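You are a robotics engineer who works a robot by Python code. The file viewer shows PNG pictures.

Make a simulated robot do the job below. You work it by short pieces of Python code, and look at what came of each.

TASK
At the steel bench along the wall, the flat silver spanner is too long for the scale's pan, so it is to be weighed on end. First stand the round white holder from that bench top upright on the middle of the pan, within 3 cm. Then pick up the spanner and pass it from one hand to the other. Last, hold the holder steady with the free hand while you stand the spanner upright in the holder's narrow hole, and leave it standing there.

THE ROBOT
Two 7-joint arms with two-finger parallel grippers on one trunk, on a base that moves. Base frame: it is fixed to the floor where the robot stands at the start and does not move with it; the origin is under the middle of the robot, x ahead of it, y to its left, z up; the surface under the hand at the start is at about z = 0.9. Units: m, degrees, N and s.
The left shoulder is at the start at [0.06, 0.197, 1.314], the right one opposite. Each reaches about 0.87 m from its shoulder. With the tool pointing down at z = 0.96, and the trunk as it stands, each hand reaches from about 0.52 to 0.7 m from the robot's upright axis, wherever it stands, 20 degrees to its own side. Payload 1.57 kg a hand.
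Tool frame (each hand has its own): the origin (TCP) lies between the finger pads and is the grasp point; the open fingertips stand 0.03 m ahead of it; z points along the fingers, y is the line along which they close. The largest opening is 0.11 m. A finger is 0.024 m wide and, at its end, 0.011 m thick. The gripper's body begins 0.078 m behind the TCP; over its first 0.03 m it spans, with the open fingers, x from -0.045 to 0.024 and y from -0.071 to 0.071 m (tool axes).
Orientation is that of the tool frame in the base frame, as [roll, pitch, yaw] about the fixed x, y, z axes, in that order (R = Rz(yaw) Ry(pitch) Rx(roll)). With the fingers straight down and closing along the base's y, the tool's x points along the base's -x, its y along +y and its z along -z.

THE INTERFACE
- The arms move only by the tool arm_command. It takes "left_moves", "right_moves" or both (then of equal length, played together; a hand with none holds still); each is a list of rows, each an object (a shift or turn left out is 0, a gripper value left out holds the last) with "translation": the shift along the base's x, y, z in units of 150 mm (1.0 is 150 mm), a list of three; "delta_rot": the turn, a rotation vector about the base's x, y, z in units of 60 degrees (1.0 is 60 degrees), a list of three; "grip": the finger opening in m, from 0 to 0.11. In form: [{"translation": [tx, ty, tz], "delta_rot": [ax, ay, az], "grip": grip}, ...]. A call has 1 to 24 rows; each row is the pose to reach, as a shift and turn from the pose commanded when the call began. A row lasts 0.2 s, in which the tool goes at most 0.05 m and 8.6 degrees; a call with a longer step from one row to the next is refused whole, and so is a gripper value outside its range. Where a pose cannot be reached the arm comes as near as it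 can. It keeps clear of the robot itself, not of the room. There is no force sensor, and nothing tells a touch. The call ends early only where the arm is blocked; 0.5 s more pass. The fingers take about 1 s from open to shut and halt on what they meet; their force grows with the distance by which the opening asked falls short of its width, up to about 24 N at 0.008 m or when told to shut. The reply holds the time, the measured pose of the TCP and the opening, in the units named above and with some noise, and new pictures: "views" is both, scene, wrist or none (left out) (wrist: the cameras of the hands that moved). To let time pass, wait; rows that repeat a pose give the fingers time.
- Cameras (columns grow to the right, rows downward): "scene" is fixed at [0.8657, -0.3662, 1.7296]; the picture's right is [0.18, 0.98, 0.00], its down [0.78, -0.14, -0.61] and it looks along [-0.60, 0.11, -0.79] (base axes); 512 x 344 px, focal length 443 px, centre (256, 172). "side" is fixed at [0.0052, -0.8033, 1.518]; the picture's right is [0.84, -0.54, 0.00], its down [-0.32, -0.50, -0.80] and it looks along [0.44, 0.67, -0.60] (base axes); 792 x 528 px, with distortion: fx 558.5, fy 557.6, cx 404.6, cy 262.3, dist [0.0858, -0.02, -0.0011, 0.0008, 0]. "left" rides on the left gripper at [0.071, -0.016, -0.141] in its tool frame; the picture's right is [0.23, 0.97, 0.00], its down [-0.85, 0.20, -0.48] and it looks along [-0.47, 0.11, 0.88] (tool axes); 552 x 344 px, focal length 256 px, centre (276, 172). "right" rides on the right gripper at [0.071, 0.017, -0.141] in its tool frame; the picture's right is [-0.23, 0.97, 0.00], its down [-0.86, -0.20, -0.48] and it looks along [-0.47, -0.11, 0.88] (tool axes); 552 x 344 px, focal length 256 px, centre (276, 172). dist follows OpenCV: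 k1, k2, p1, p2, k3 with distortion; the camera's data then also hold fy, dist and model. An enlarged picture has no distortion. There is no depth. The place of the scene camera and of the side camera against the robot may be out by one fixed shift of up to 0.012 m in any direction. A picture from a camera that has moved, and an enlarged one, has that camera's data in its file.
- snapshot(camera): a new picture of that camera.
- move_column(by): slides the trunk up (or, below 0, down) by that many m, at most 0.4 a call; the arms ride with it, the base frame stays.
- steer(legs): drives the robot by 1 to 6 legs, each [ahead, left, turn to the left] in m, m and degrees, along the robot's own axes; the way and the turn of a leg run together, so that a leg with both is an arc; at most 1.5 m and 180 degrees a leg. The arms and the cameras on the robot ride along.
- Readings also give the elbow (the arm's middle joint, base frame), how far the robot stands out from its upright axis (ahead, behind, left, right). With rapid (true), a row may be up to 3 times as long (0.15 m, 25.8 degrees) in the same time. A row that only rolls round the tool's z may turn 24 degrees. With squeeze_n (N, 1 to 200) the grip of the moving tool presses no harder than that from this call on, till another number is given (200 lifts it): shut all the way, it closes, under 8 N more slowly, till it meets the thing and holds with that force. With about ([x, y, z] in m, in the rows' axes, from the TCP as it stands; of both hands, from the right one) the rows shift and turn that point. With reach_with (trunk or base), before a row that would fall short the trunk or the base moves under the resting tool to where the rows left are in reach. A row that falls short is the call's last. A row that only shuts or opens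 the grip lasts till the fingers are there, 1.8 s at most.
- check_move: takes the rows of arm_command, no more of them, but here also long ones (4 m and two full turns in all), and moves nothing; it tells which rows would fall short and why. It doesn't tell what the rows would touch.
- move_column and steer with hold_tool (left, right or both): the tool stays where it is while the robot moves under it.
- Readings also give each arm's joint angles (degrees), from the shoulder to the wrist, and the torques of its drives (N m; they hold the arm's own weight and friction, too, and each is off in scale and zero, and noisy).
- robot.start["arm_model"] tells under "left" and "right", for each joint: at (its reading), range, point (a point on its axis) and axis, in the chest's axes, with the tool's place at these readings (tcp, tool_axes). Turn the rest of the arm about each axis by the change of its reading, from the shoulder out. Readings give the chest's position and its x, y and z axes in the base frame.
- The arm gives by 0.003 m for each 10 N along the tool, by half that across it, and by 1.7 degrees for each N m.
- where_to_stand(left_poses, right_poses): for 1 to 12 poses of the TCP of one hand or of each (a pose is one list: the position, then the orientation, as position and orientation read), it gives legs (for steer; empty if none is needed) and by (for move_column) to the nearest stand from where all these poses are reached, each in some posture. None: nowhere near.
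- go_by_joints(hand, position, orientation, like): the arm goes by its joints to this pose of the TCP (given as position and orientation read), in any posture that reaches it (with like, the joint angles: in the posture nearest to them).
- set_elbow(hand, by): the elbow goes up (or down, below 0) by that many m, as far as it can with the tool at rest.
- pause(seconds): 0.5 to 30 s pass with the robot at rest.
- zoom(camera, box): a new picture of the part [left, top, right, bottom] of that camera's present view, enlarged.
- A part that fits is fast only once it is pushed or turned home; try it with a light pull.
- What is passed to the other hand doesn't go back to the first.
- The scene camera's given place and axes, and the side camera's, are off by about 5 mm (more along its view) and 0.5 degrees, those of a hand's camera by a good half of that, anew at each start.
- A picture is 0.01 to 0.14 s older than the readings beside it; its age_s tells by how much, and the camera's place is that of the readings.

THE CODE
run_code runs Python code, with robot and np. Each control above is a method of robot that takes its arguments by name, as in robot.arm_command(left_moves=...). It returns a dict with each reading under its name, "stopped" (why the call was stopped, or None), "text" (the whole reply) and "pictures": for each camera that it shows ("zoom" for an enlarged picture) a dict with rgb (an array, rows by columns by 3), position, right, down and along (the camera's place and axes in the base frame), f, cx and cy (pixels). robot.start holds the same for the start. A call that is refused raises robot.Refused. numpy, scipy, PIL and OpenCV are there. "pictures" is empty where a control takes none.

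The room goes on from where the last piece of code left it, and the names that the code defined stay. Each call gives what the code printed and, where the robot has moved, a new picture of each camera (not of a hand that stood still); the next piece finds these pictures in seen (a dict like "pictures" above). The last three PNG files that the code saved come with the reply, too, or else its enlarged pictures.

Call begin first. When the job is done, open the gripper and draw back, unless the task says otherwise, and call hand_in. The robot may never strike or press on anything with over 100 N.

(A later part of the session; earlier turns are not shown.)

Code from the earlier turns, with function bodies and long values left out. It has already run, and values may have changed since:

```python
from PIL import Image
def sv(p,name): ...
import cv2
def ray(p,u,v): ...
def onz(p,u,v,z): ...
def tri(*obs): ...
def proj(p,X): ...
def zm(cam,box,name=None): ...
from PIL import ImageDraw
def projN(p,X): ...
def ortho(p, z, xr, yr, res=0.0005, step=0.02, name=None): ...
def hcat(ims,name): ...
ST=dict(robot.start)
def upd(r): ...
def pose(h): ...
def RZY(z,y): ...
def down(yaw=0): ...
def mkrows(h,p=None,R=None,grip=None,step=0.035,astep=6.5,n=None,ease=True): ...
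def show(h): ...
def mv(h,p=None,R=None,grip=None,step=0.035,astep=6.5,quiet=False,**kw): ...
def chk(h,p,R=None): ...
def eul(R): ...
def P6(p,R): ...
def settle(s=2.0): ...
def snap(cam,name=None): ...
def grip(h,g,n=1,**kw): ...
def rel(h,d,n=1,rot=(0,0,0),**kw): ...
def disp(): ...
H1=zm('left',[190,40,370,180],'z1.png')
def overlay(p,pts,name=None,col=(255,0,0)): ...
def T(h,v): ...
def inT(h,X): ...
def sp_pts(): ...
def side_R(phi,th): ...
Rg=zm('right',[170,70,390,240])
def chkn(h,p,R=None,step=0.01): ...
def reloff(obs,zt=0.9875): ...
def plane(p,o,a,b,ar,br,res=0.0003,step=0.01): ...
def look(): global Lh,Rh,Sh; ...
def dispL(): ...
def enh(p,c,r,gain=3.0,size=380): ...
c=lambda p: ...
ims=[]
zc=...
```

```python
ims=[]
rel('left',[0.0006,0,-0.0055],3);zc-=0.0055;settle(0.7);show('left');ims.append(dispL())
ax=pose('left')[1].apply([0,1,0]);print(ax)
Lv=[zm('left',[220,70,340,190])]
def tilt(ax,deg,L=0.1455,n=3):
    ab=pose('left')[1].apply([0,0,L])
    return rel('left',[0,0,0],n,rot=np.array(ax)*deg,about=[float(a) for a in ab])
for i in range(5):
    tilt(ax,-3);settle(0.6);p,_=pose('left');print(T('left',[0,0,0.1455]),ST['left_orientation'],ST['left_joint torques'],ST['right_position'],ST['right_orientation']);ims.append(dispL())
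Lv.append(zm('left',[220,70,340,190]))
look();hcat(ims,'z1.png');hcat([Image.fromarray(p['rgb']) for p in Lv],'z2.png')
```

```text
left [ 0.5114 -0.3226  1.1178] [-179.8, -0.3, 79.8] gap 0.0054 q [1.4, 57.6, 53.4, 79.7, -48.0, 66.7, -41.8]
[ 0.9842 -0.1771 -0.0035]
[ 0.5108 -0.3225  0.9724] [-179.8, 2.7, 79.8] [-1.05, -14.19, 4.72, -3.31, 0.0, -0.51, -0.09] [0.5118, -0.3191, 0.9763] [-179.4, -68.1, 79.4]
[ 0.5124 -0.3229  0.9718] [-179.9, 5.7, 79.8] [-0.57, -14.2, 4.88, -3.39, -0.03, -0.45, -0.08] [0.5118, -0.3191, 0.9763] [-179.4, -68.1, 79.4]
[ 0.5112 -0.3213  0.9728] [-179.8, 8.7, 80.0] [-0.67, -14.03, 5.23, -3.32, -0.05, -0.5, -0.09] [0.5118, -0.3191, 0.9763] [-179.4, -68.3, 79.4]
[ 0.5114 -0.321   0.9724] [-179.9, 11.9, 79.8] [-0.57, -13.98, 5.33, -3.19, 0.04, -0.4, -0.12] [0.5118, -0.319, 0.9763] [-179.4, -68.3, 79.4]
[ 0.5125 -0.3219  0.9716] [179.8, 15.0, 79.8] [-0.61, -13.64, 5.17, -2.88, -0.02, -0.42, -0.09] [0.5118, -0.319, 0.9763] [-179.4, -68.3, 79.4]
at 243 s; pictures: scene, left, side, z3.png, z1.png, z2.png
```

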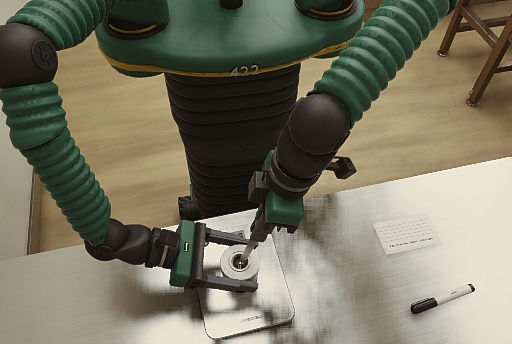

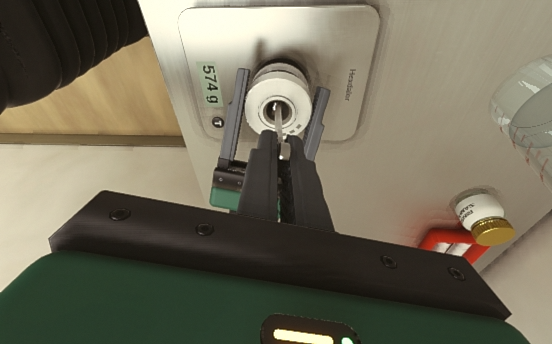

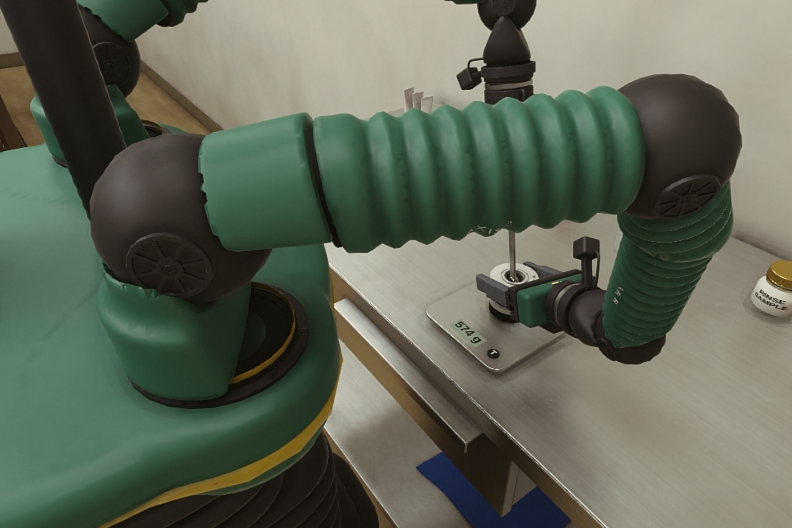

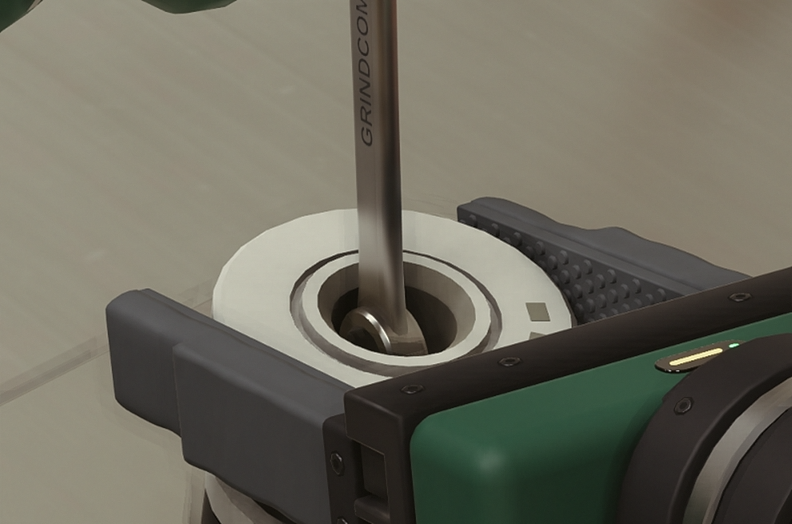

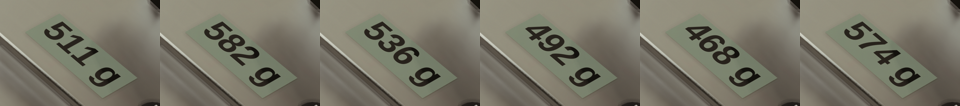

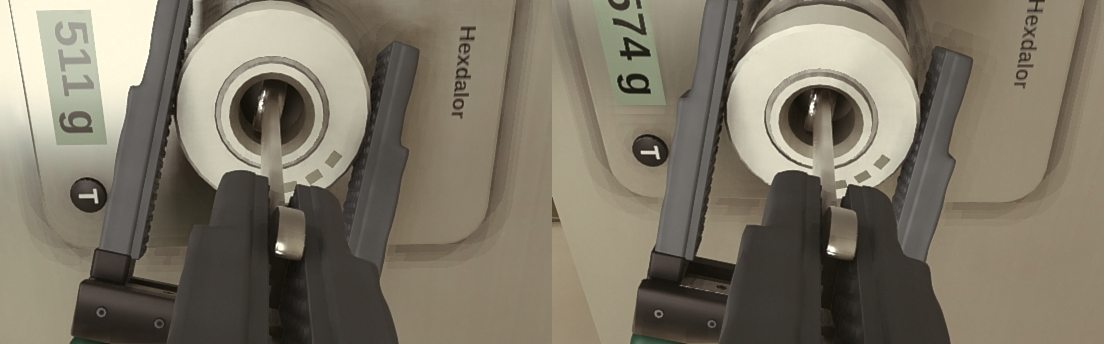

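```python
for i in range(3): tilt(ax,5)
settle(0.6);show('left')
def circ_ov(p,c,uv,r,specs,gain=2.2,size=520):
    u0,v0=uv;a=p['rgb'][v0-r:v0+r,u0-r:u0+r].astype(float)
    im=Image.fromarray(np.clip(a*gain,0,255).astype(np.uint8)).resize((size,size),Image.BICUBIC);d=ImageDraw.Draw(im);s=size/(2*r)
    for rad,dz,col in specs:
        for t in np.linspace(0,2*np.pi,48):
            u,v=proj(p,c+np.array([rad*np.cos(t),rad*np.sin(t),-dz]));x=(u-u0+r+0.5)*s;y=(v-v0+r+0.5)*s;d.ellipse([x-1,y-1,x+1,y+1],fill=col)
    return im
specs=[(0.0155,0,(255,0,0)),(0.0122,0.005,(255,0,255)),(0.0122,0.0226,(0,255,0)),(0.0122,0.028,(0,128,255))]
cR=onz(Rg,271.5,184,0.9875);cL=onz(H1,271,205.5,0.9875)
hcat([circ_ov(Rg,cR,(270,185),75,specs,1.6),circ_ov(H1,cL,(271,206),60,specs,1.6)],'z1.png')
```

```text
left [ 0.5103 -0.3222  1.1181] [-180.0, -0.1, 80.0] gap 0.0054 q [1.3, 57.1, 52.6, 79.8, -47.0, 65.9, -42.3]
at 247 s; pictures: scene, left, side, z1.png
```

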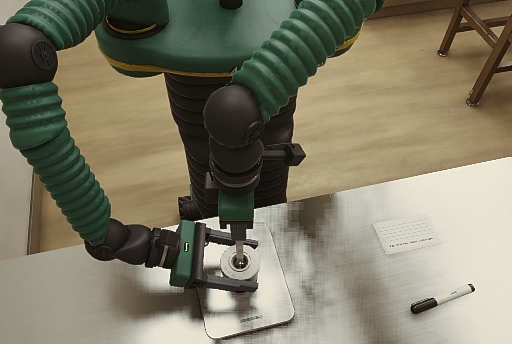

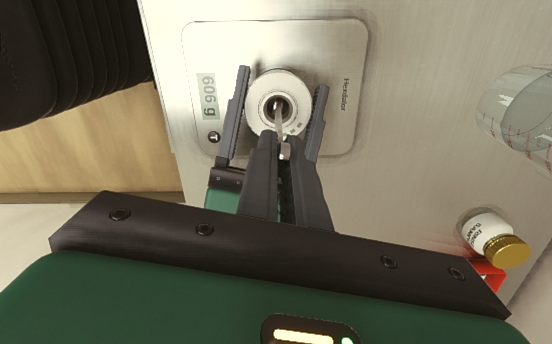

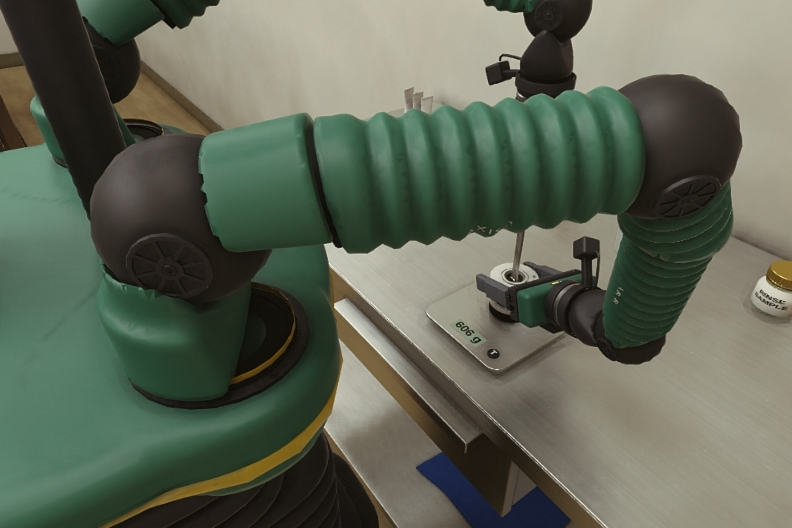

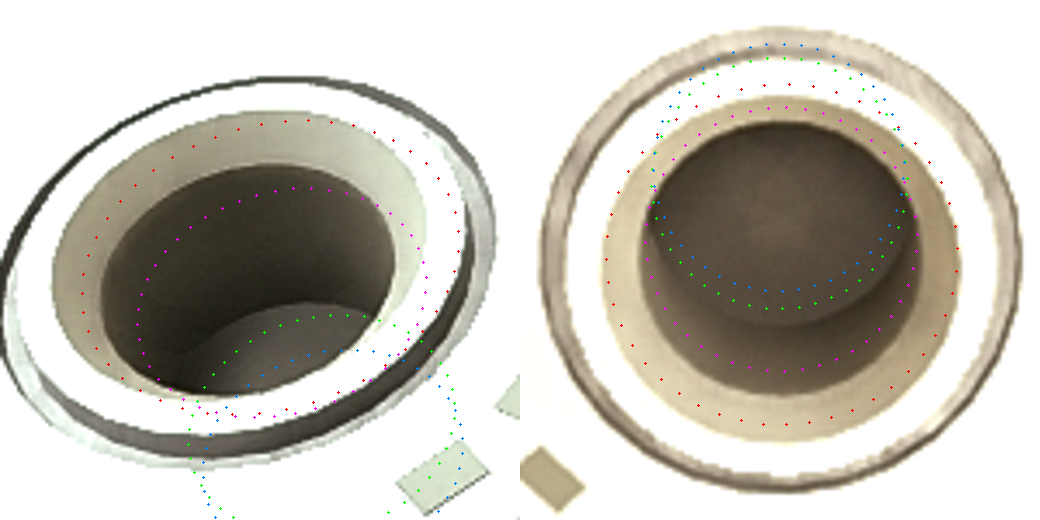

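```python
ims=[]
rel('left',[0.0005,0,-0.0035],3);settle(0.7);show('left');print(ST['left_joint torques']);ims.append(dispL())
for i in range(7):
    rel('left',[0,0,0],4,rot=(0,0,20));settle(0.4);p,_=pose('left');print(p,ST['left_orientation'],ST['left_joint torques'],ST['left_joint angles'][6],ST['left_finger_gap']);ims.append(dispL())
    if abs(ST['left_joint torques'][6]+0.1)>0.2 or p[2]<1.114: print('change');break
look();hcat(ims,'z1.png')
```

```text
left [ 0.5116 -0.322   1.1171] [180.0, -0.3, 80.0] gap 0.0054 q [0.7, 57.4, 52.3, 79.2, -47.1, 66.3, -42.2]
[-1.1, -10.72, 2.43, -1.78, -0.04, -0.66, -0.08]
Traceback (most recent call last):
  File "code57", line 5, in <module>
    rel('left',[0,0,0],4,rot=(0,0,20));settle(0.4);p,_=pose('left');print(p,ST['left_orientation'],ST['left_joint torques'],ST['left_joint angles'][6],ST['left_finger_gap']);ims.append(dispL())
                                       ~~~~~~^^^^^
  File "code13", line 7, in settle
    upd(robot.pause(seconds=s))
        ~~~~~~~~~~~^^^^^^^^^^^
Refused: 0.4 is not a number from 0.5 to 30
at 249 s; pictures: scene, left, side, 465_zoom.png
```

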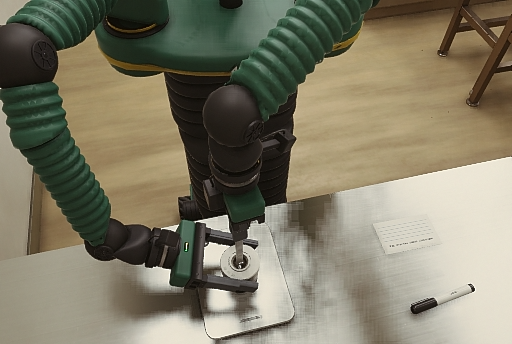

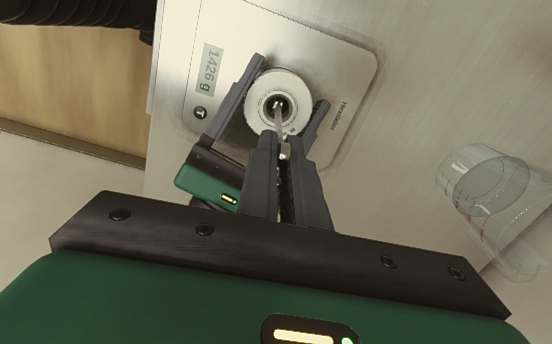

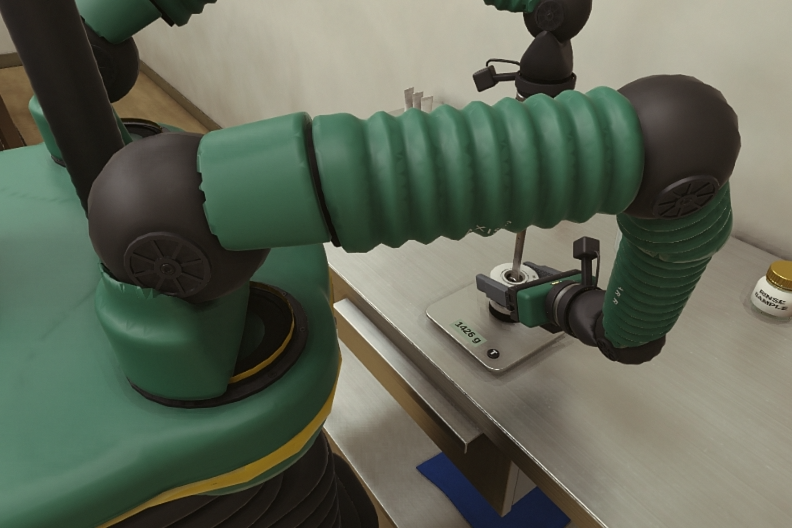

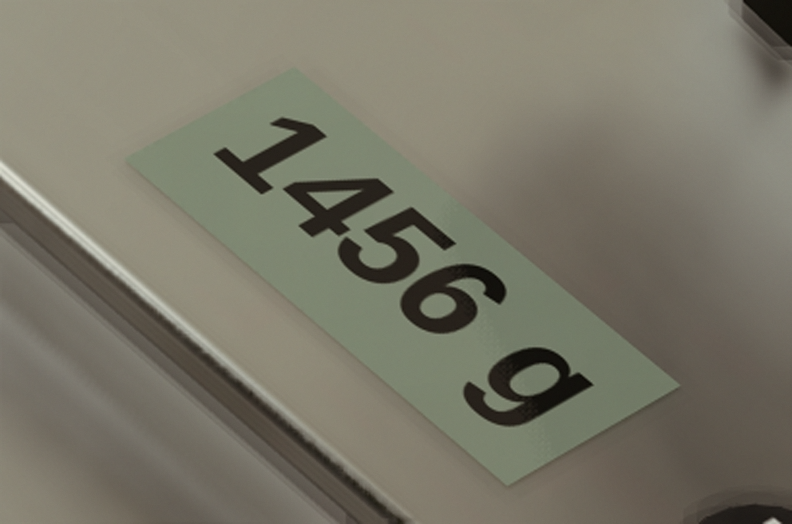

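```python
ims=[]
for i in range(7):
    rel('left',[0,0,0],4,rot=(0,0,20));settle(0.5);p,_=pose('left');print(p,ST['left_orientation'],ST['left_joint torques'],ST['left_joint angles'],ST['left_elbow']);ims.append(dispL())
    if abs(ST['left_joint torques'][6]+0.1)>0.2 or p[2]<1.114 or ST['stopped']: print('change');break
look();hcat(ims,'z1.png')
```

```text
[ 0.5112 -0.3217  1.1179] [179.7, 0.0, 120.0] [-0.86, -11.53, 2.09, -2.18, -0.07, -0.24, -0.06] [-2.2, 53.8, 45.5, 80.4, -40.9, 62.4, -5.0] [0.3235, -0.1004, 1.4787]
[ 0.5114 -0.3234  1.1182] [179.7, -0.1, 139.8] [-0.76, -11.85, 2.21, -2.76, -0.13, -0.46, -0.05] [-4.0, 53.2, 42.8, 79.3, -38.3, 62.4, 13.1] [0.3191, -0.1068, 1.4811]
[ 0.513  -0.3232  1.1171] [-179.9, -0.2, 159.9] [-0.5, -11.86, 1.41, -2.63, -0.29, -0.39, -0.04] [-6.1, 51.7, 38.5, 79.1, -33.9, 60.9, 30.4] [0.3148, -0.1119, 1.4878]
[ 0.5113 -0.3218  1.1157] [-180.0, 0.3, -179.8] [-0.54, -11.83, 1.16, -2.69, -0.19, -0.15, -0.08] [-8.5, 49.8, 33.7, 80.0, -29.8, 58.8, 48.5] [0.3099, -0.1197, 1.4928]
[ 0.5116 -0.3217  1.1157] [179.9, 0.1, -160.2] [-0.77, -11.66, 1.17, -2.83, -0.08, -0.33, -0.1] [-11.4, 48.7, 29.0, 79.7, -25.5, 58.0, 65.6] [0.302, -0.1334, 1.4956]
[ 0.5115 -0.322   1.1157] [179.9, 0.2, -140.1] [-0.75, -11.86, 1.02, -3.01, -0.11, -0.28, -0.07] [-13.1, 47.9, 26.1, 79.5, -22.9, 57.7, 84.2] [0.3001, -0.1382, 1.4971]
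[ 0.5119 -0.3229  1.116 ] [179.8, 0.1, -120.3] [-0.86, -11.73, 0.62, -2.84, -0.08, -0.43, -0.08] [-16.1, 47.3, 21.3, 78.8, -18.5, 57.4, 101.2] [0.2949, -0.1469, 1.4996]
at 261 s; pictures: scene, left, side, z2.png, z3.png, z1.png
```

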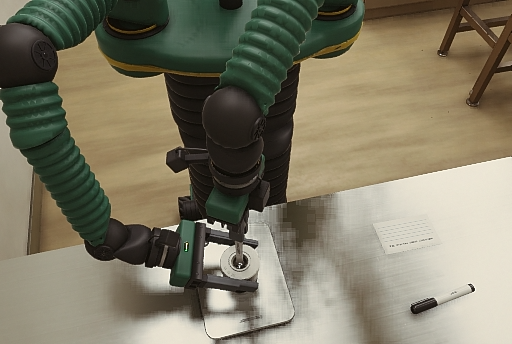

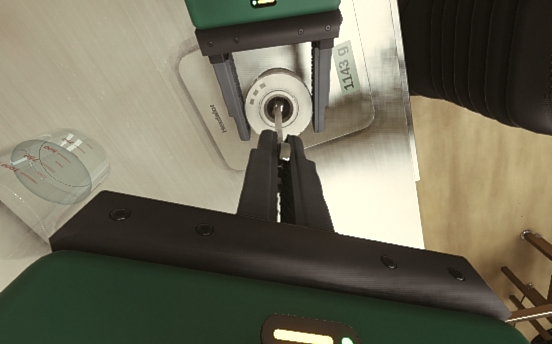

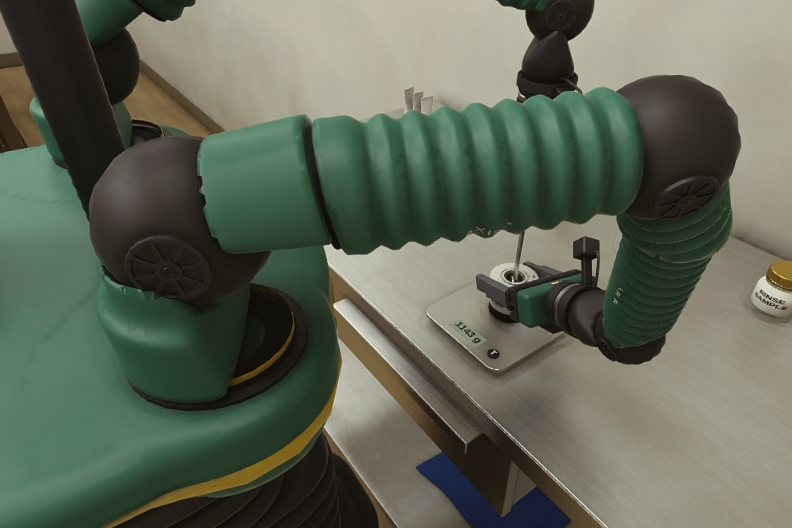

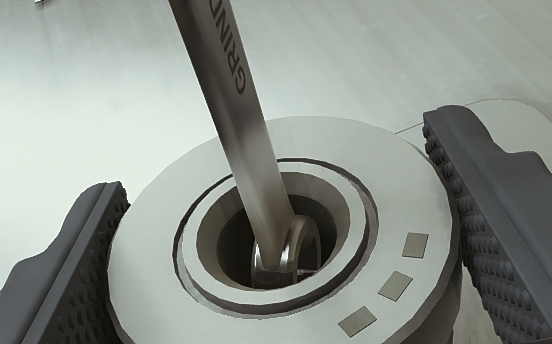

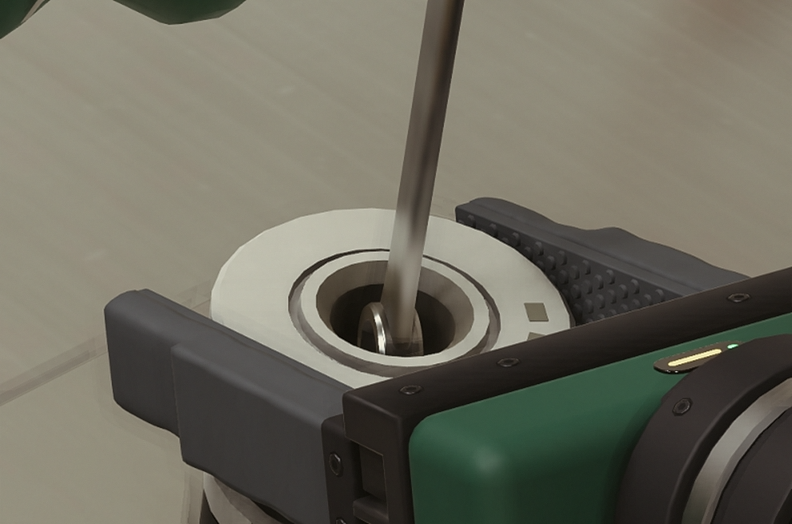

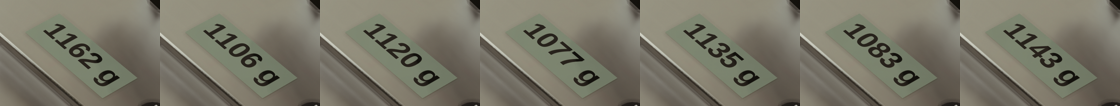

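```python
ims=[]
for dz in (0.003,0.002,0.002,0.002):
    rel('left',[0,0,dz],2);settle(0.7);p,_=pose('left');print(p,ST['left_orientation'],ST['left_joint torques'],ST['right_position'],ST['left_finger_gap']);ims.append(dispL())
look();hcat(ims,'z1.png')
```

```text
[ 0.5123 -0.3222  1.1169] [179.9, 0.1, -120.2] [-0.81, -14.63, 1.27, -4.32, -0.04, -0.15, -0.08] [0.5115, -0.3189, 0.9763] 0.0054
[ 0.5134 -0.3223  1.118 ] [179.8, 0.1, -120.2] [-0.67, -16.31, 1.55, -5.34, -0.09, -0.28, -0.14] [0.5117, -0.319, 0.9763] 0.0054
[ 0.5104 -0.3222  1.1201] [179.8, 0.1, -120.2] [-0.66, -15.62, 1.33, -5.02, -0.15, -0.34, -0.1] [0.5117, -0.319, 0.9763] 0.0054
[ 0.5117 -0.3214  1.1227] [179.8, 0.1, -120.2] [-0.69, -15.84, 1.5, -4.99, -0.08, -0.31, -0.08] [0.5117, -0.319, 0.9763] 0.0054
at 267 s; pictures: scene, left, side, z2.png, z3.png, z1.png
```

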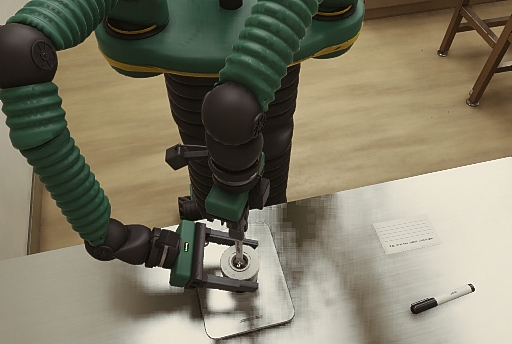

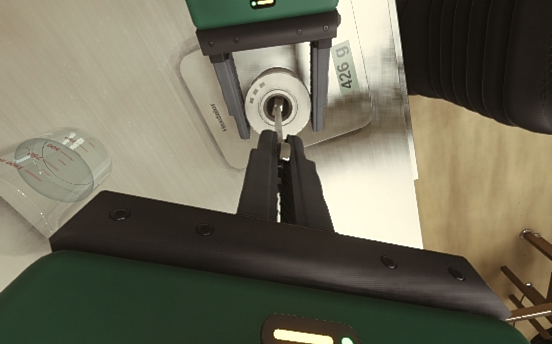

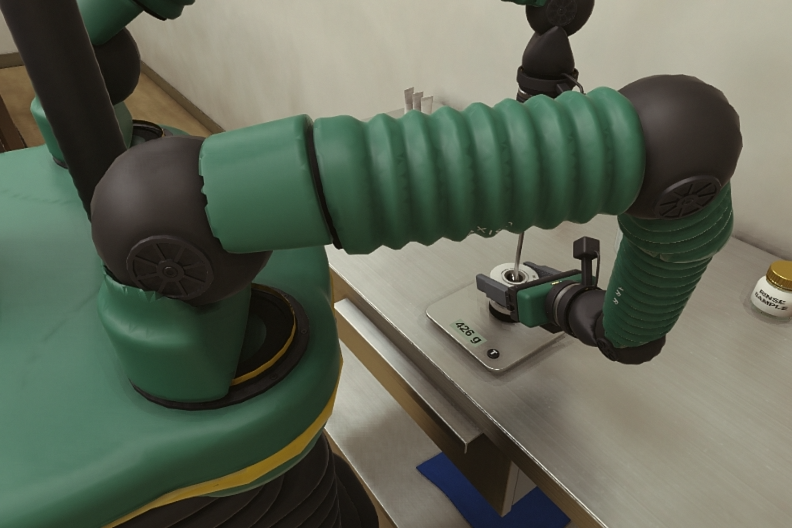

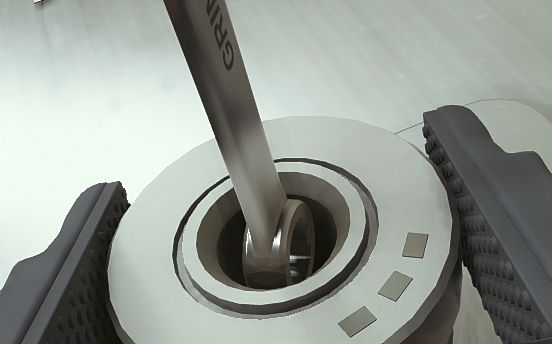

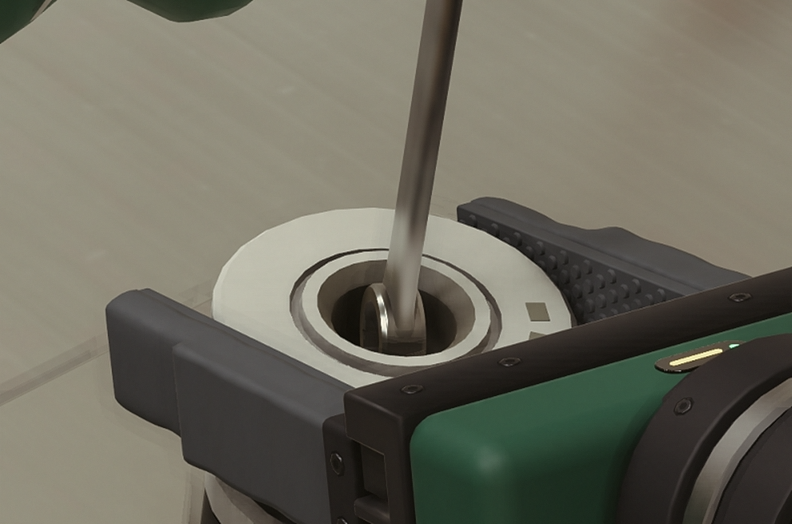

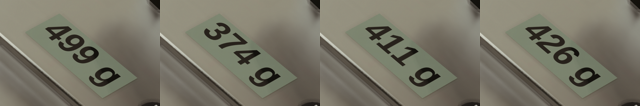

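```python
rel('left',[-0.0003,-0.0005,0],12,rot=(0,0,-60));settle(0.8);show('left')
grip('left',0.0,n=2,squeeze_n=200)
A0=zm('left',[220,90,340,200]);R0=zm('right',[205,80,345,200])
ims=[]
rel('left',[0,0,-0.011],5);settle(0.6);p,_=pose('left');print(p,ST['left_joint torques']);ims.append(dispL());zb=p[2]
for i in range(7):
    rel('left',[0,0,-0.002],2);settle(0.6);p,_=pose('left');print(p,ST['left_orientation'],ST['left_joint torques'],ST['right_position']);ims.append(dispL())
    if p[2]<zb-0.003: print('moved');break
A1=zm('left',[220,90,340,200])
look();hcat(ims,'z1.png')
c=lambda p:Image.fromarray(p['rgb'][:, 150:400])
hcat([c(A0),c(A1),c(R0),c(Rh)],'z2.png')
```

```text
left [ 0.5116 -0.3232  1.1239] [180.0, -0.3, 179.9] gap 0.0054 q [-8.5, 49.7, 34.2, 78.9, -29.5, 60.5, 48.1]
left [ 0.5116 -0.3232  1.1239] [180.0, -0.3, 179.9] gap 0.0054 q [-8.5, 49.7, 34.2, 78.9, -29.5, 60.5, 48.1]
[ 0.5123 -0.3239  1.1179] [-0.89, -9.68, 0.79, -1.99, -0.09, -0.54, -0.11]
[ 0.5119 -0.3235  1.1179] [179.9, -0.1, 180.0] [-0.78, -7.84, 0.16, -0.84, -0.16, -0.46, -0.12] [0.5116, -0.319, 0.9763]
[ 0.5128 -0.3232  1.1164] [180.0, 0.1, -180.0] [-0.76, -6.43, -0.15, -0.01, -0.07, -0.44, -0.08] [0.5115, -0.319, 0.9763]
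[ 0.5118 -0.3225  1.1139] [179.9, 0.1, -180.0] [-0.69, -6.61, -0.02, 0.32, -0.02, -0.53, -0.05] [0.5114, -0.319, 0.9763]
moved
at 276 s; pictures: scene, left, side, z3.png, z1.png, z2.png
```

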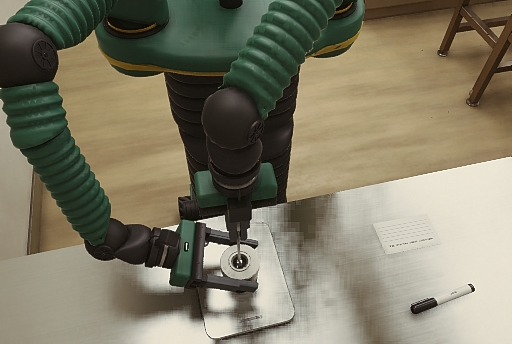

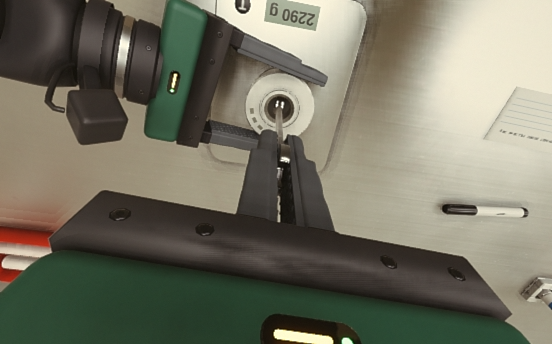

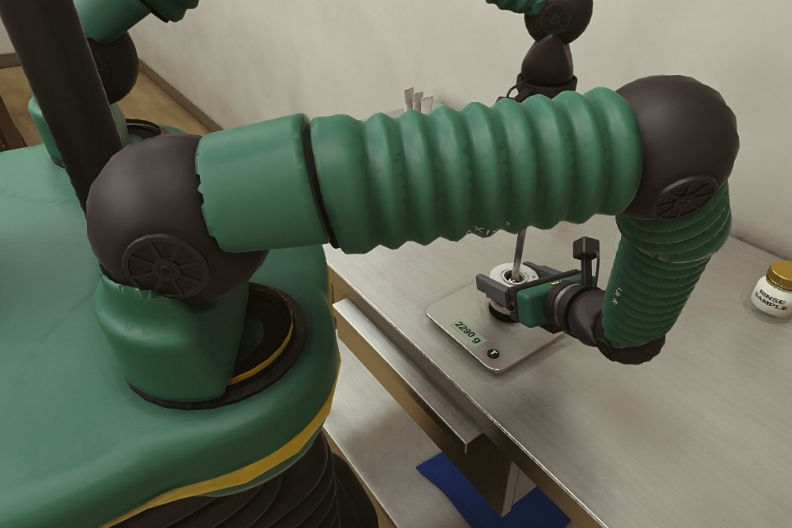

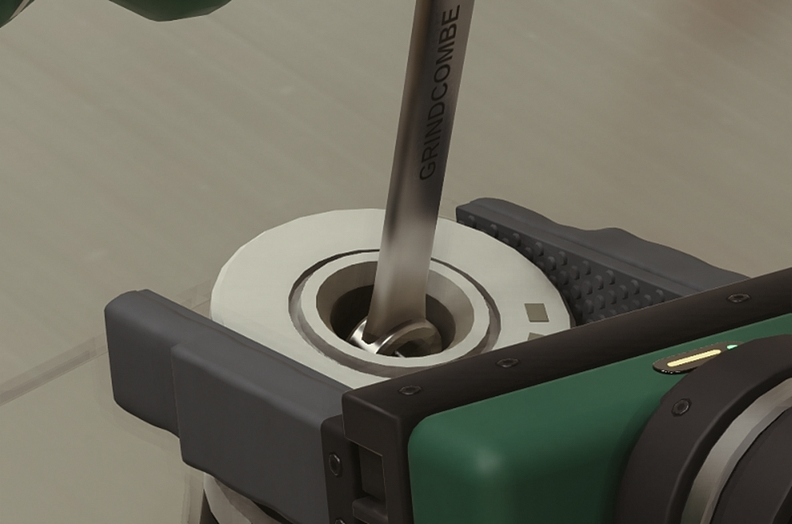

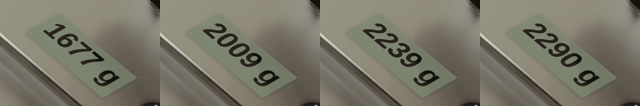

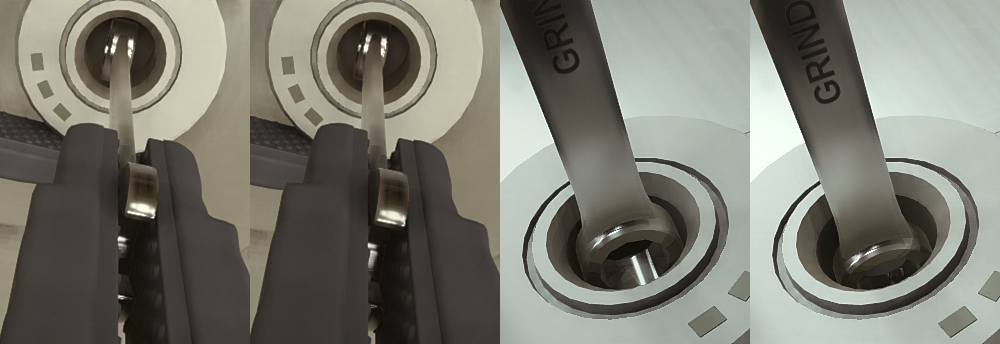

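```python
def grid(ims,name,nc=8):
    w,h=ims[0].size;nr=(len(ims)+nc-1)//nc;o=Image.new('RGB',(w*nc,h*nr))
    for i,im in enumerate(ims):o.paste(im,((i%nc)*w,(i//nc)*h))
    o.save(name)
ims=[];rv=[]
rel('left',[0,0,0.004],3);settle(0.8)
for i in range(16):
    rel('left',[0,0,0.0005],1);settle(0.6);p,_=pose('left');print(i,p,ST['left_joint torques'][1],ST['left_joint torques'][3]);ims.append(dispL())
    rv.append(Image.fromarray(zm('right',[240,110,300,180])['rgb']).resize((160,100)))
grid(ims,'z1.png');grid(rv,'z2.png')
```

```text
0 [ 0.5115 -0.3222  1.1139] -10.71 -1.89
1 [ 0.5116 -0.3224  1.1139] -10.6 -2.17
2 [ 0.5117 -0.3225  1.114 ] -11.52 -2.55
3 [ 0.5117 -0.3225  1.114 ] -11.62 -2.67
4 [ 0.5124 -0.3232  1.1144] -12.67 -3.09
5 [ 0.5124 -0.3232  1.1144] -13.84 -3.32
6 [ 0.5124 -0.3232  1.1144] -13.77 -3.45
7 [ 0.5123 -0.3232  1.1144] -13.66 -3.39
8 [ 0.5117 -0.3227  1.1147] -14.68 -3.79
9 [ 0.5134 -0.3221  1.1152] -14.78 -4.31
10 [ 0.5136 -0.3221  1.1156] -15.8 -4.62
11 [ 0.5126 -0.3219  1.1152] -15.58 -4.5
12 [ 0.5115 -0.3241  1.1158] -15.69 -4.49
13 [ 0.5116 -0.324   1.1158] -15.55 -4.76
14 [ 0.5116 -0.324   1.1158] -15.5 -4.64
15 [ 0.5116 -0.3229  1.1183] -15.34 -4.6
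at 294 s; pictures: scene, left, side, z1.png, z2.png
```

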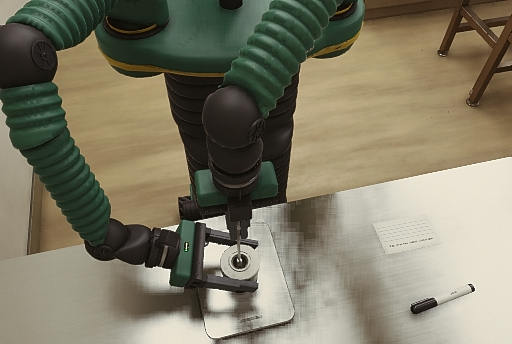

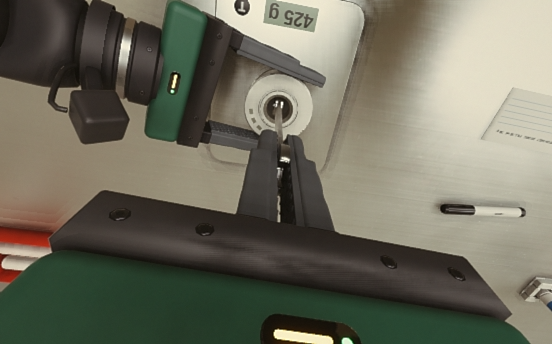

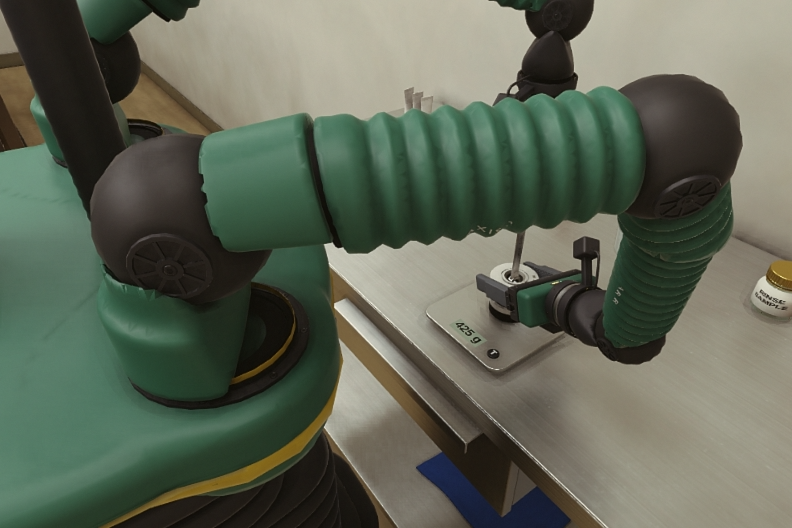

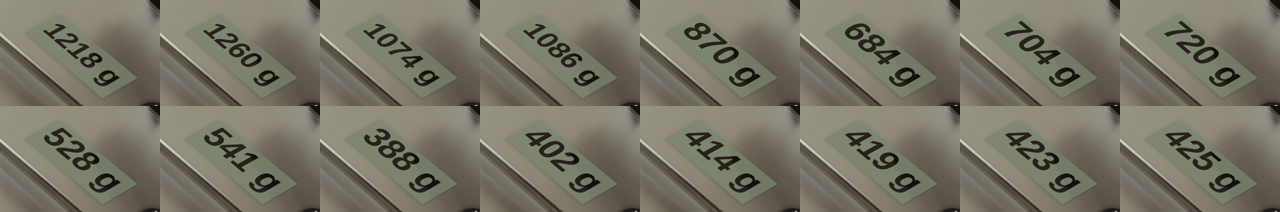

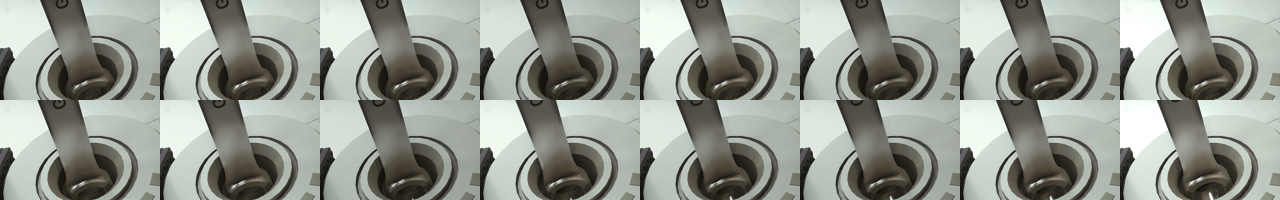

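```python
rel('left',[-0.0004,0,-0.0035],3);settle(2);show('left')
def meas(name='z1.png'):
    global Rm,Lm,Sm,Cm
    Rm=zm('right',[170,0,390,220]);Lm=zm('left',[245,85,325,175]);Sm=zm('side',[470,215,560,300]);Cm=zm('scene',[205,185,275,290])
    Hc=onz(Rm,266,250.5,0.9875)
    a=plane(Rm,Hc,[1,0,0],[0,0,1],(-0.03,0.03),(-0.02,0.085),0.0002)
    hcat([a,Image.fromarray(Lm['rgb'][:,150:400]),Image.fromarray(Cm['rgb'][:,150:400]),dispL()],name)
meas()
```

```text
left [ 0.5122 -0.3227  1.1149] [179.8, -0.3, -180.0] gap 0.0056 q [-8.9, 50.3, 33.5, 79.3, -29.5, 59.3, 48.1]
at 297 s; pictures: scene, side, z1.png
```

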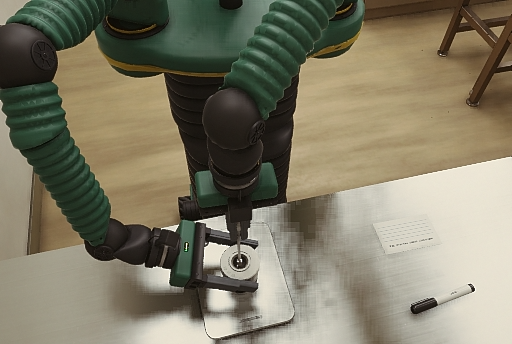

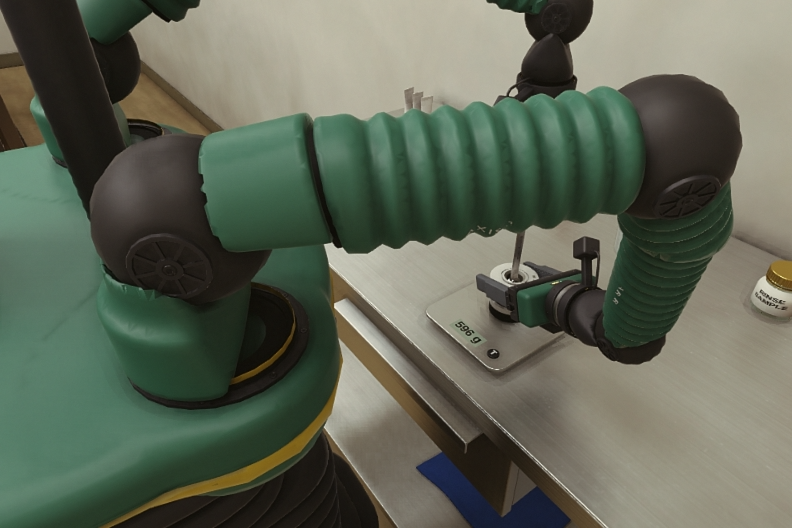

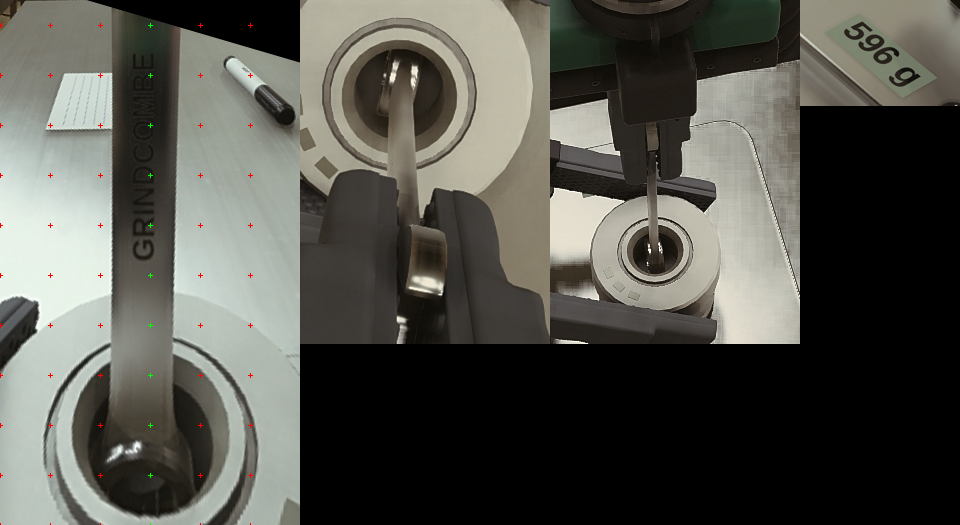

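```python
rel('left',[0,0,0.003],2);rel('left',[0,0,0],2,rot=(0.2,-0.7,0));settle(0.5);rel('left',[0,0,-0.0028],3);settle(2);show('left')
def shaft(p=None):
    p=p or Rm
    Hc=onz(p,266,250.5,0.9875)
    im=np.array(plane(p,Hc,[1,0,0],[0,0,1],(-0.02,0.02),(0.0,0.08),0.0001,step=10)).astype(float).mean(2)
    im=cv2.GaussianBlur(im,(0,0),2);g=np.gradient(im,axis=1)
    zs=[];cs=[]
    for r in list(range(30,120,10))+list(range(290,470,10)):
        l=np.argmin(g[r,60:200])+60;rr=np.argmax(g[r,200:340])+200
        zs.append(0.08-r*1e-4);cs.append(((l+rr)/2-200)*1e-4)
    k,b=np.polyfit(zs,cs,1)
    return round(np.degrees(k),2),round((b-k*0.012)*1000,2),round(np.std(np.array(cs)-k*np.array(zs)-b)*1000,2)
print('before',shaft())
meas();print('lean deg, ring x mm, resid',shaft())
```

```text
left [ 0.5106 -0.322   1.1148] [179.8, 0.6, 180.0] gap 0.0056 q [-8.8, 49.4, 33.2, 80.7, -29.9, 58.0, 48.7]
before (np.float64(0.76), np.float64(-2.08), np.float64(0.03))
lean deg, ring x mm, resid (np.float64(-0.18), np.float64(-0.19), np.float64(0.02))
at 302 s; pictures: scene, side, z1.png
```

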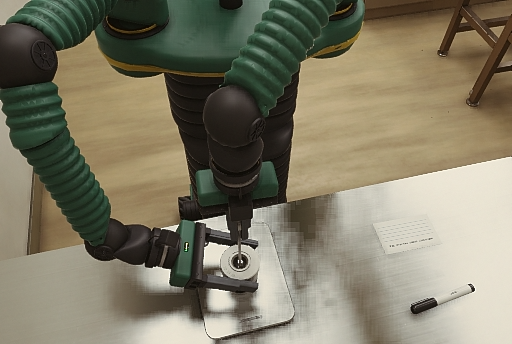

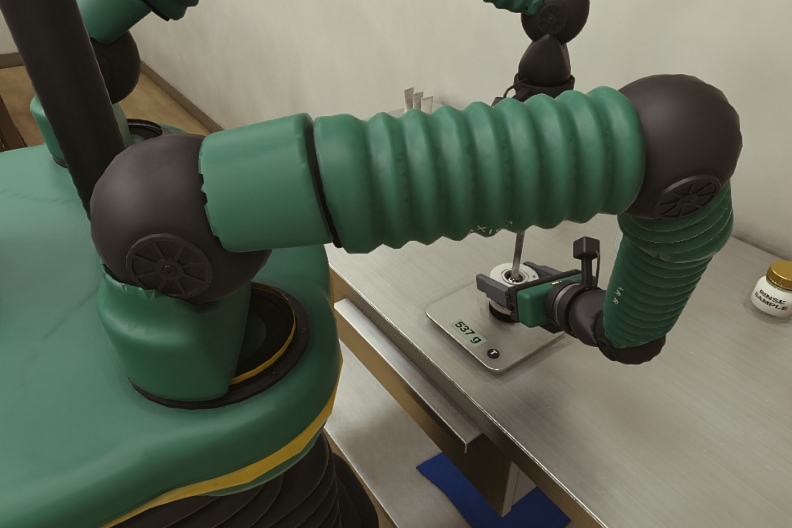

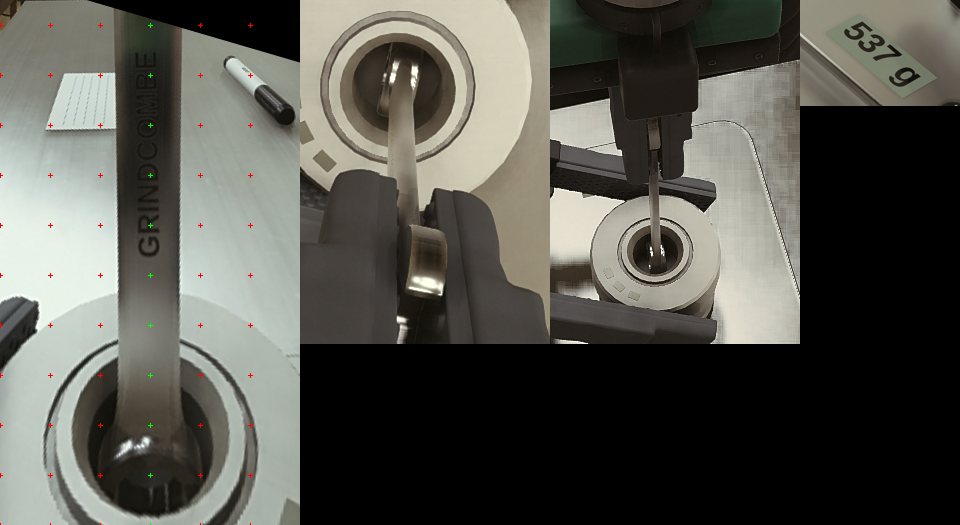

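```python
def blink(k=1,g=0.010):
    e=0.00005/0.15
    rows=[{'translation':[0,0,e*(1+i%2)],'grip':g} for i in range(k)]+[{'translation':[0,0,-e],'grip':0.0},{'translation':[0,0,0],'grip':0.0},{'translation':[0,0,0],'grip':0.0}]
    t0=ST['time'];r=upd(robot.arm_command(left_moves=rows));print('t',ST['time']-t0,r['stopped']);settle(0.7);show('left')
blink(1)
meas();print('lean deg, ring x mm, resid',shaft())
```

```text
t 1.3999999999999773 None
left [ 0.5112 -0.3232  1.1149] [179.8, 0.5, 179.9] gap 0.0053 q [-9.1, 49.5, 33.1, 80.5, -29.8, 58.2, 48.8]
lean deg, ring x mm, resid (np.float64(4.51), np.float64(-9.5), np.float64(0.87))
at 304 s; pictures: scene, side, z1.png
```

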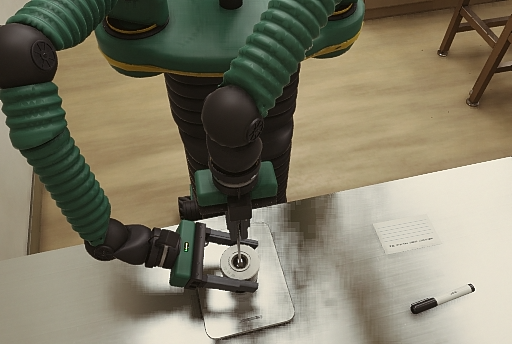

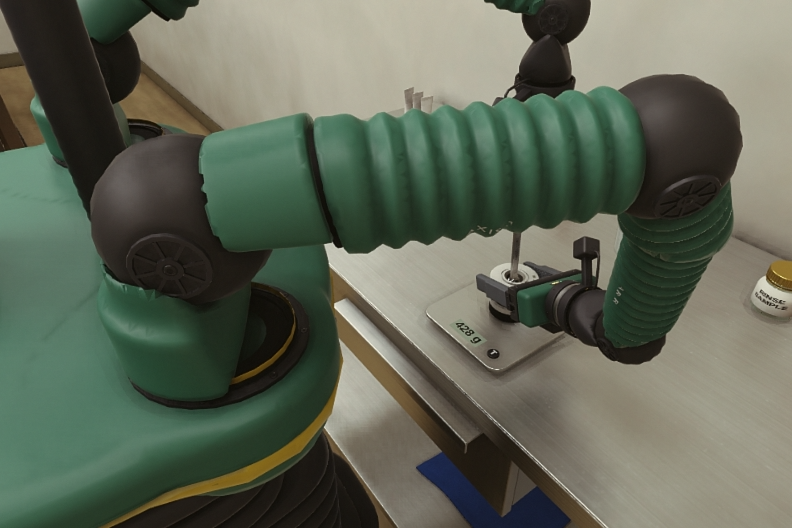

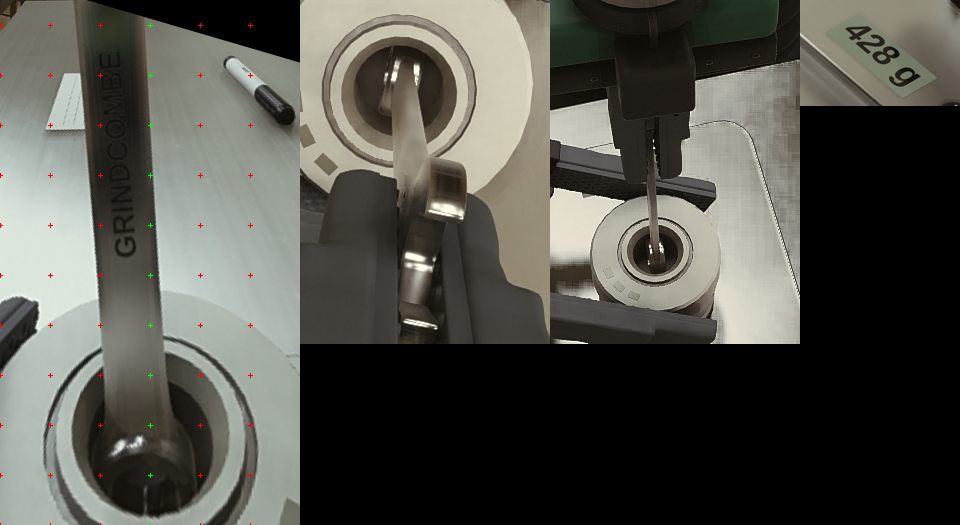

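```python
def shaft(p=None):
    p=p or Rm
    Hc=onz(p,266,250.5,0.9875)
    im=np.array(plane(p,Hc,[1,0,0],[0,0,1],(-0.03,0.03),(0.0,0.08),0.0001,step=10)).astype(float).mean(2)
    im=cv2.GaussianBlur(im,(0,0),2);g=np.gradient(im,axis=1)
    zs=[];cs=[]
    for r in list(range(60,120,10))+list(range(290,470,10)):
        b=np.convolve(im[r],np.ones(125)/125,'same');c=np.argmin(b[100:500])+100
        l=np.argmin(g[r,c-95:c-35])+c-95;rr=np.argmax(g[r,c+35:c+95])+c+35
        zs.append(0.08-r*1e-4);cs.append(((l+rr)/2-300)*1e-4)
    k,b=np.polyfit(zs,cs,1)
    return float(round(np.degrees(k),2)),float(round((b-k*0.012)*1000,2)),float(round(np.std(np.array(cs)-k*np.array(zs)-b)*1000,2))
print('now',shaft())
RING=lambda: np.array([0.5115,-0.3225,0.976])
def lean_by(deg,axis=(0,1,0),dx=(0,0,0)):
    n=max(2,int(abs(deg)/1.0))
    ab=RING()-pose('left')[0]
    return rel('left',dx,n,rot=np.array(axis)*deg,about=[float(a) for a in ab])
lean_by(4.6,dx=(0.0,0,0));settle(1.5)
grip('left',0.0,n=2,squeeze_n=2);settle(2);show('left')
meas();print('lean deg, ring x mm, resid',shaft())
```

```text
now (-4.08, -1.48, 0.02)
left [ 0.5219 -0.3225  1.1137] [179.8, -4.0, -180.0] gap 0.0055 q [-9.3, 54.5, 33.8, 71.4, -27.7, 65.7, 44.5]
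left [ 0.5219 -0.3225  1.1137] [179.8, -4.0, -180.0] gap 0.0055 q [-9.3, 54.4, 33.8, 71.5, -27.7, 65.7, 44.5]
lean deg, ring x mm, resid (0.51, -2.1, 0.02)
at 309 s; pictures: scene, left, side, z1.png
```

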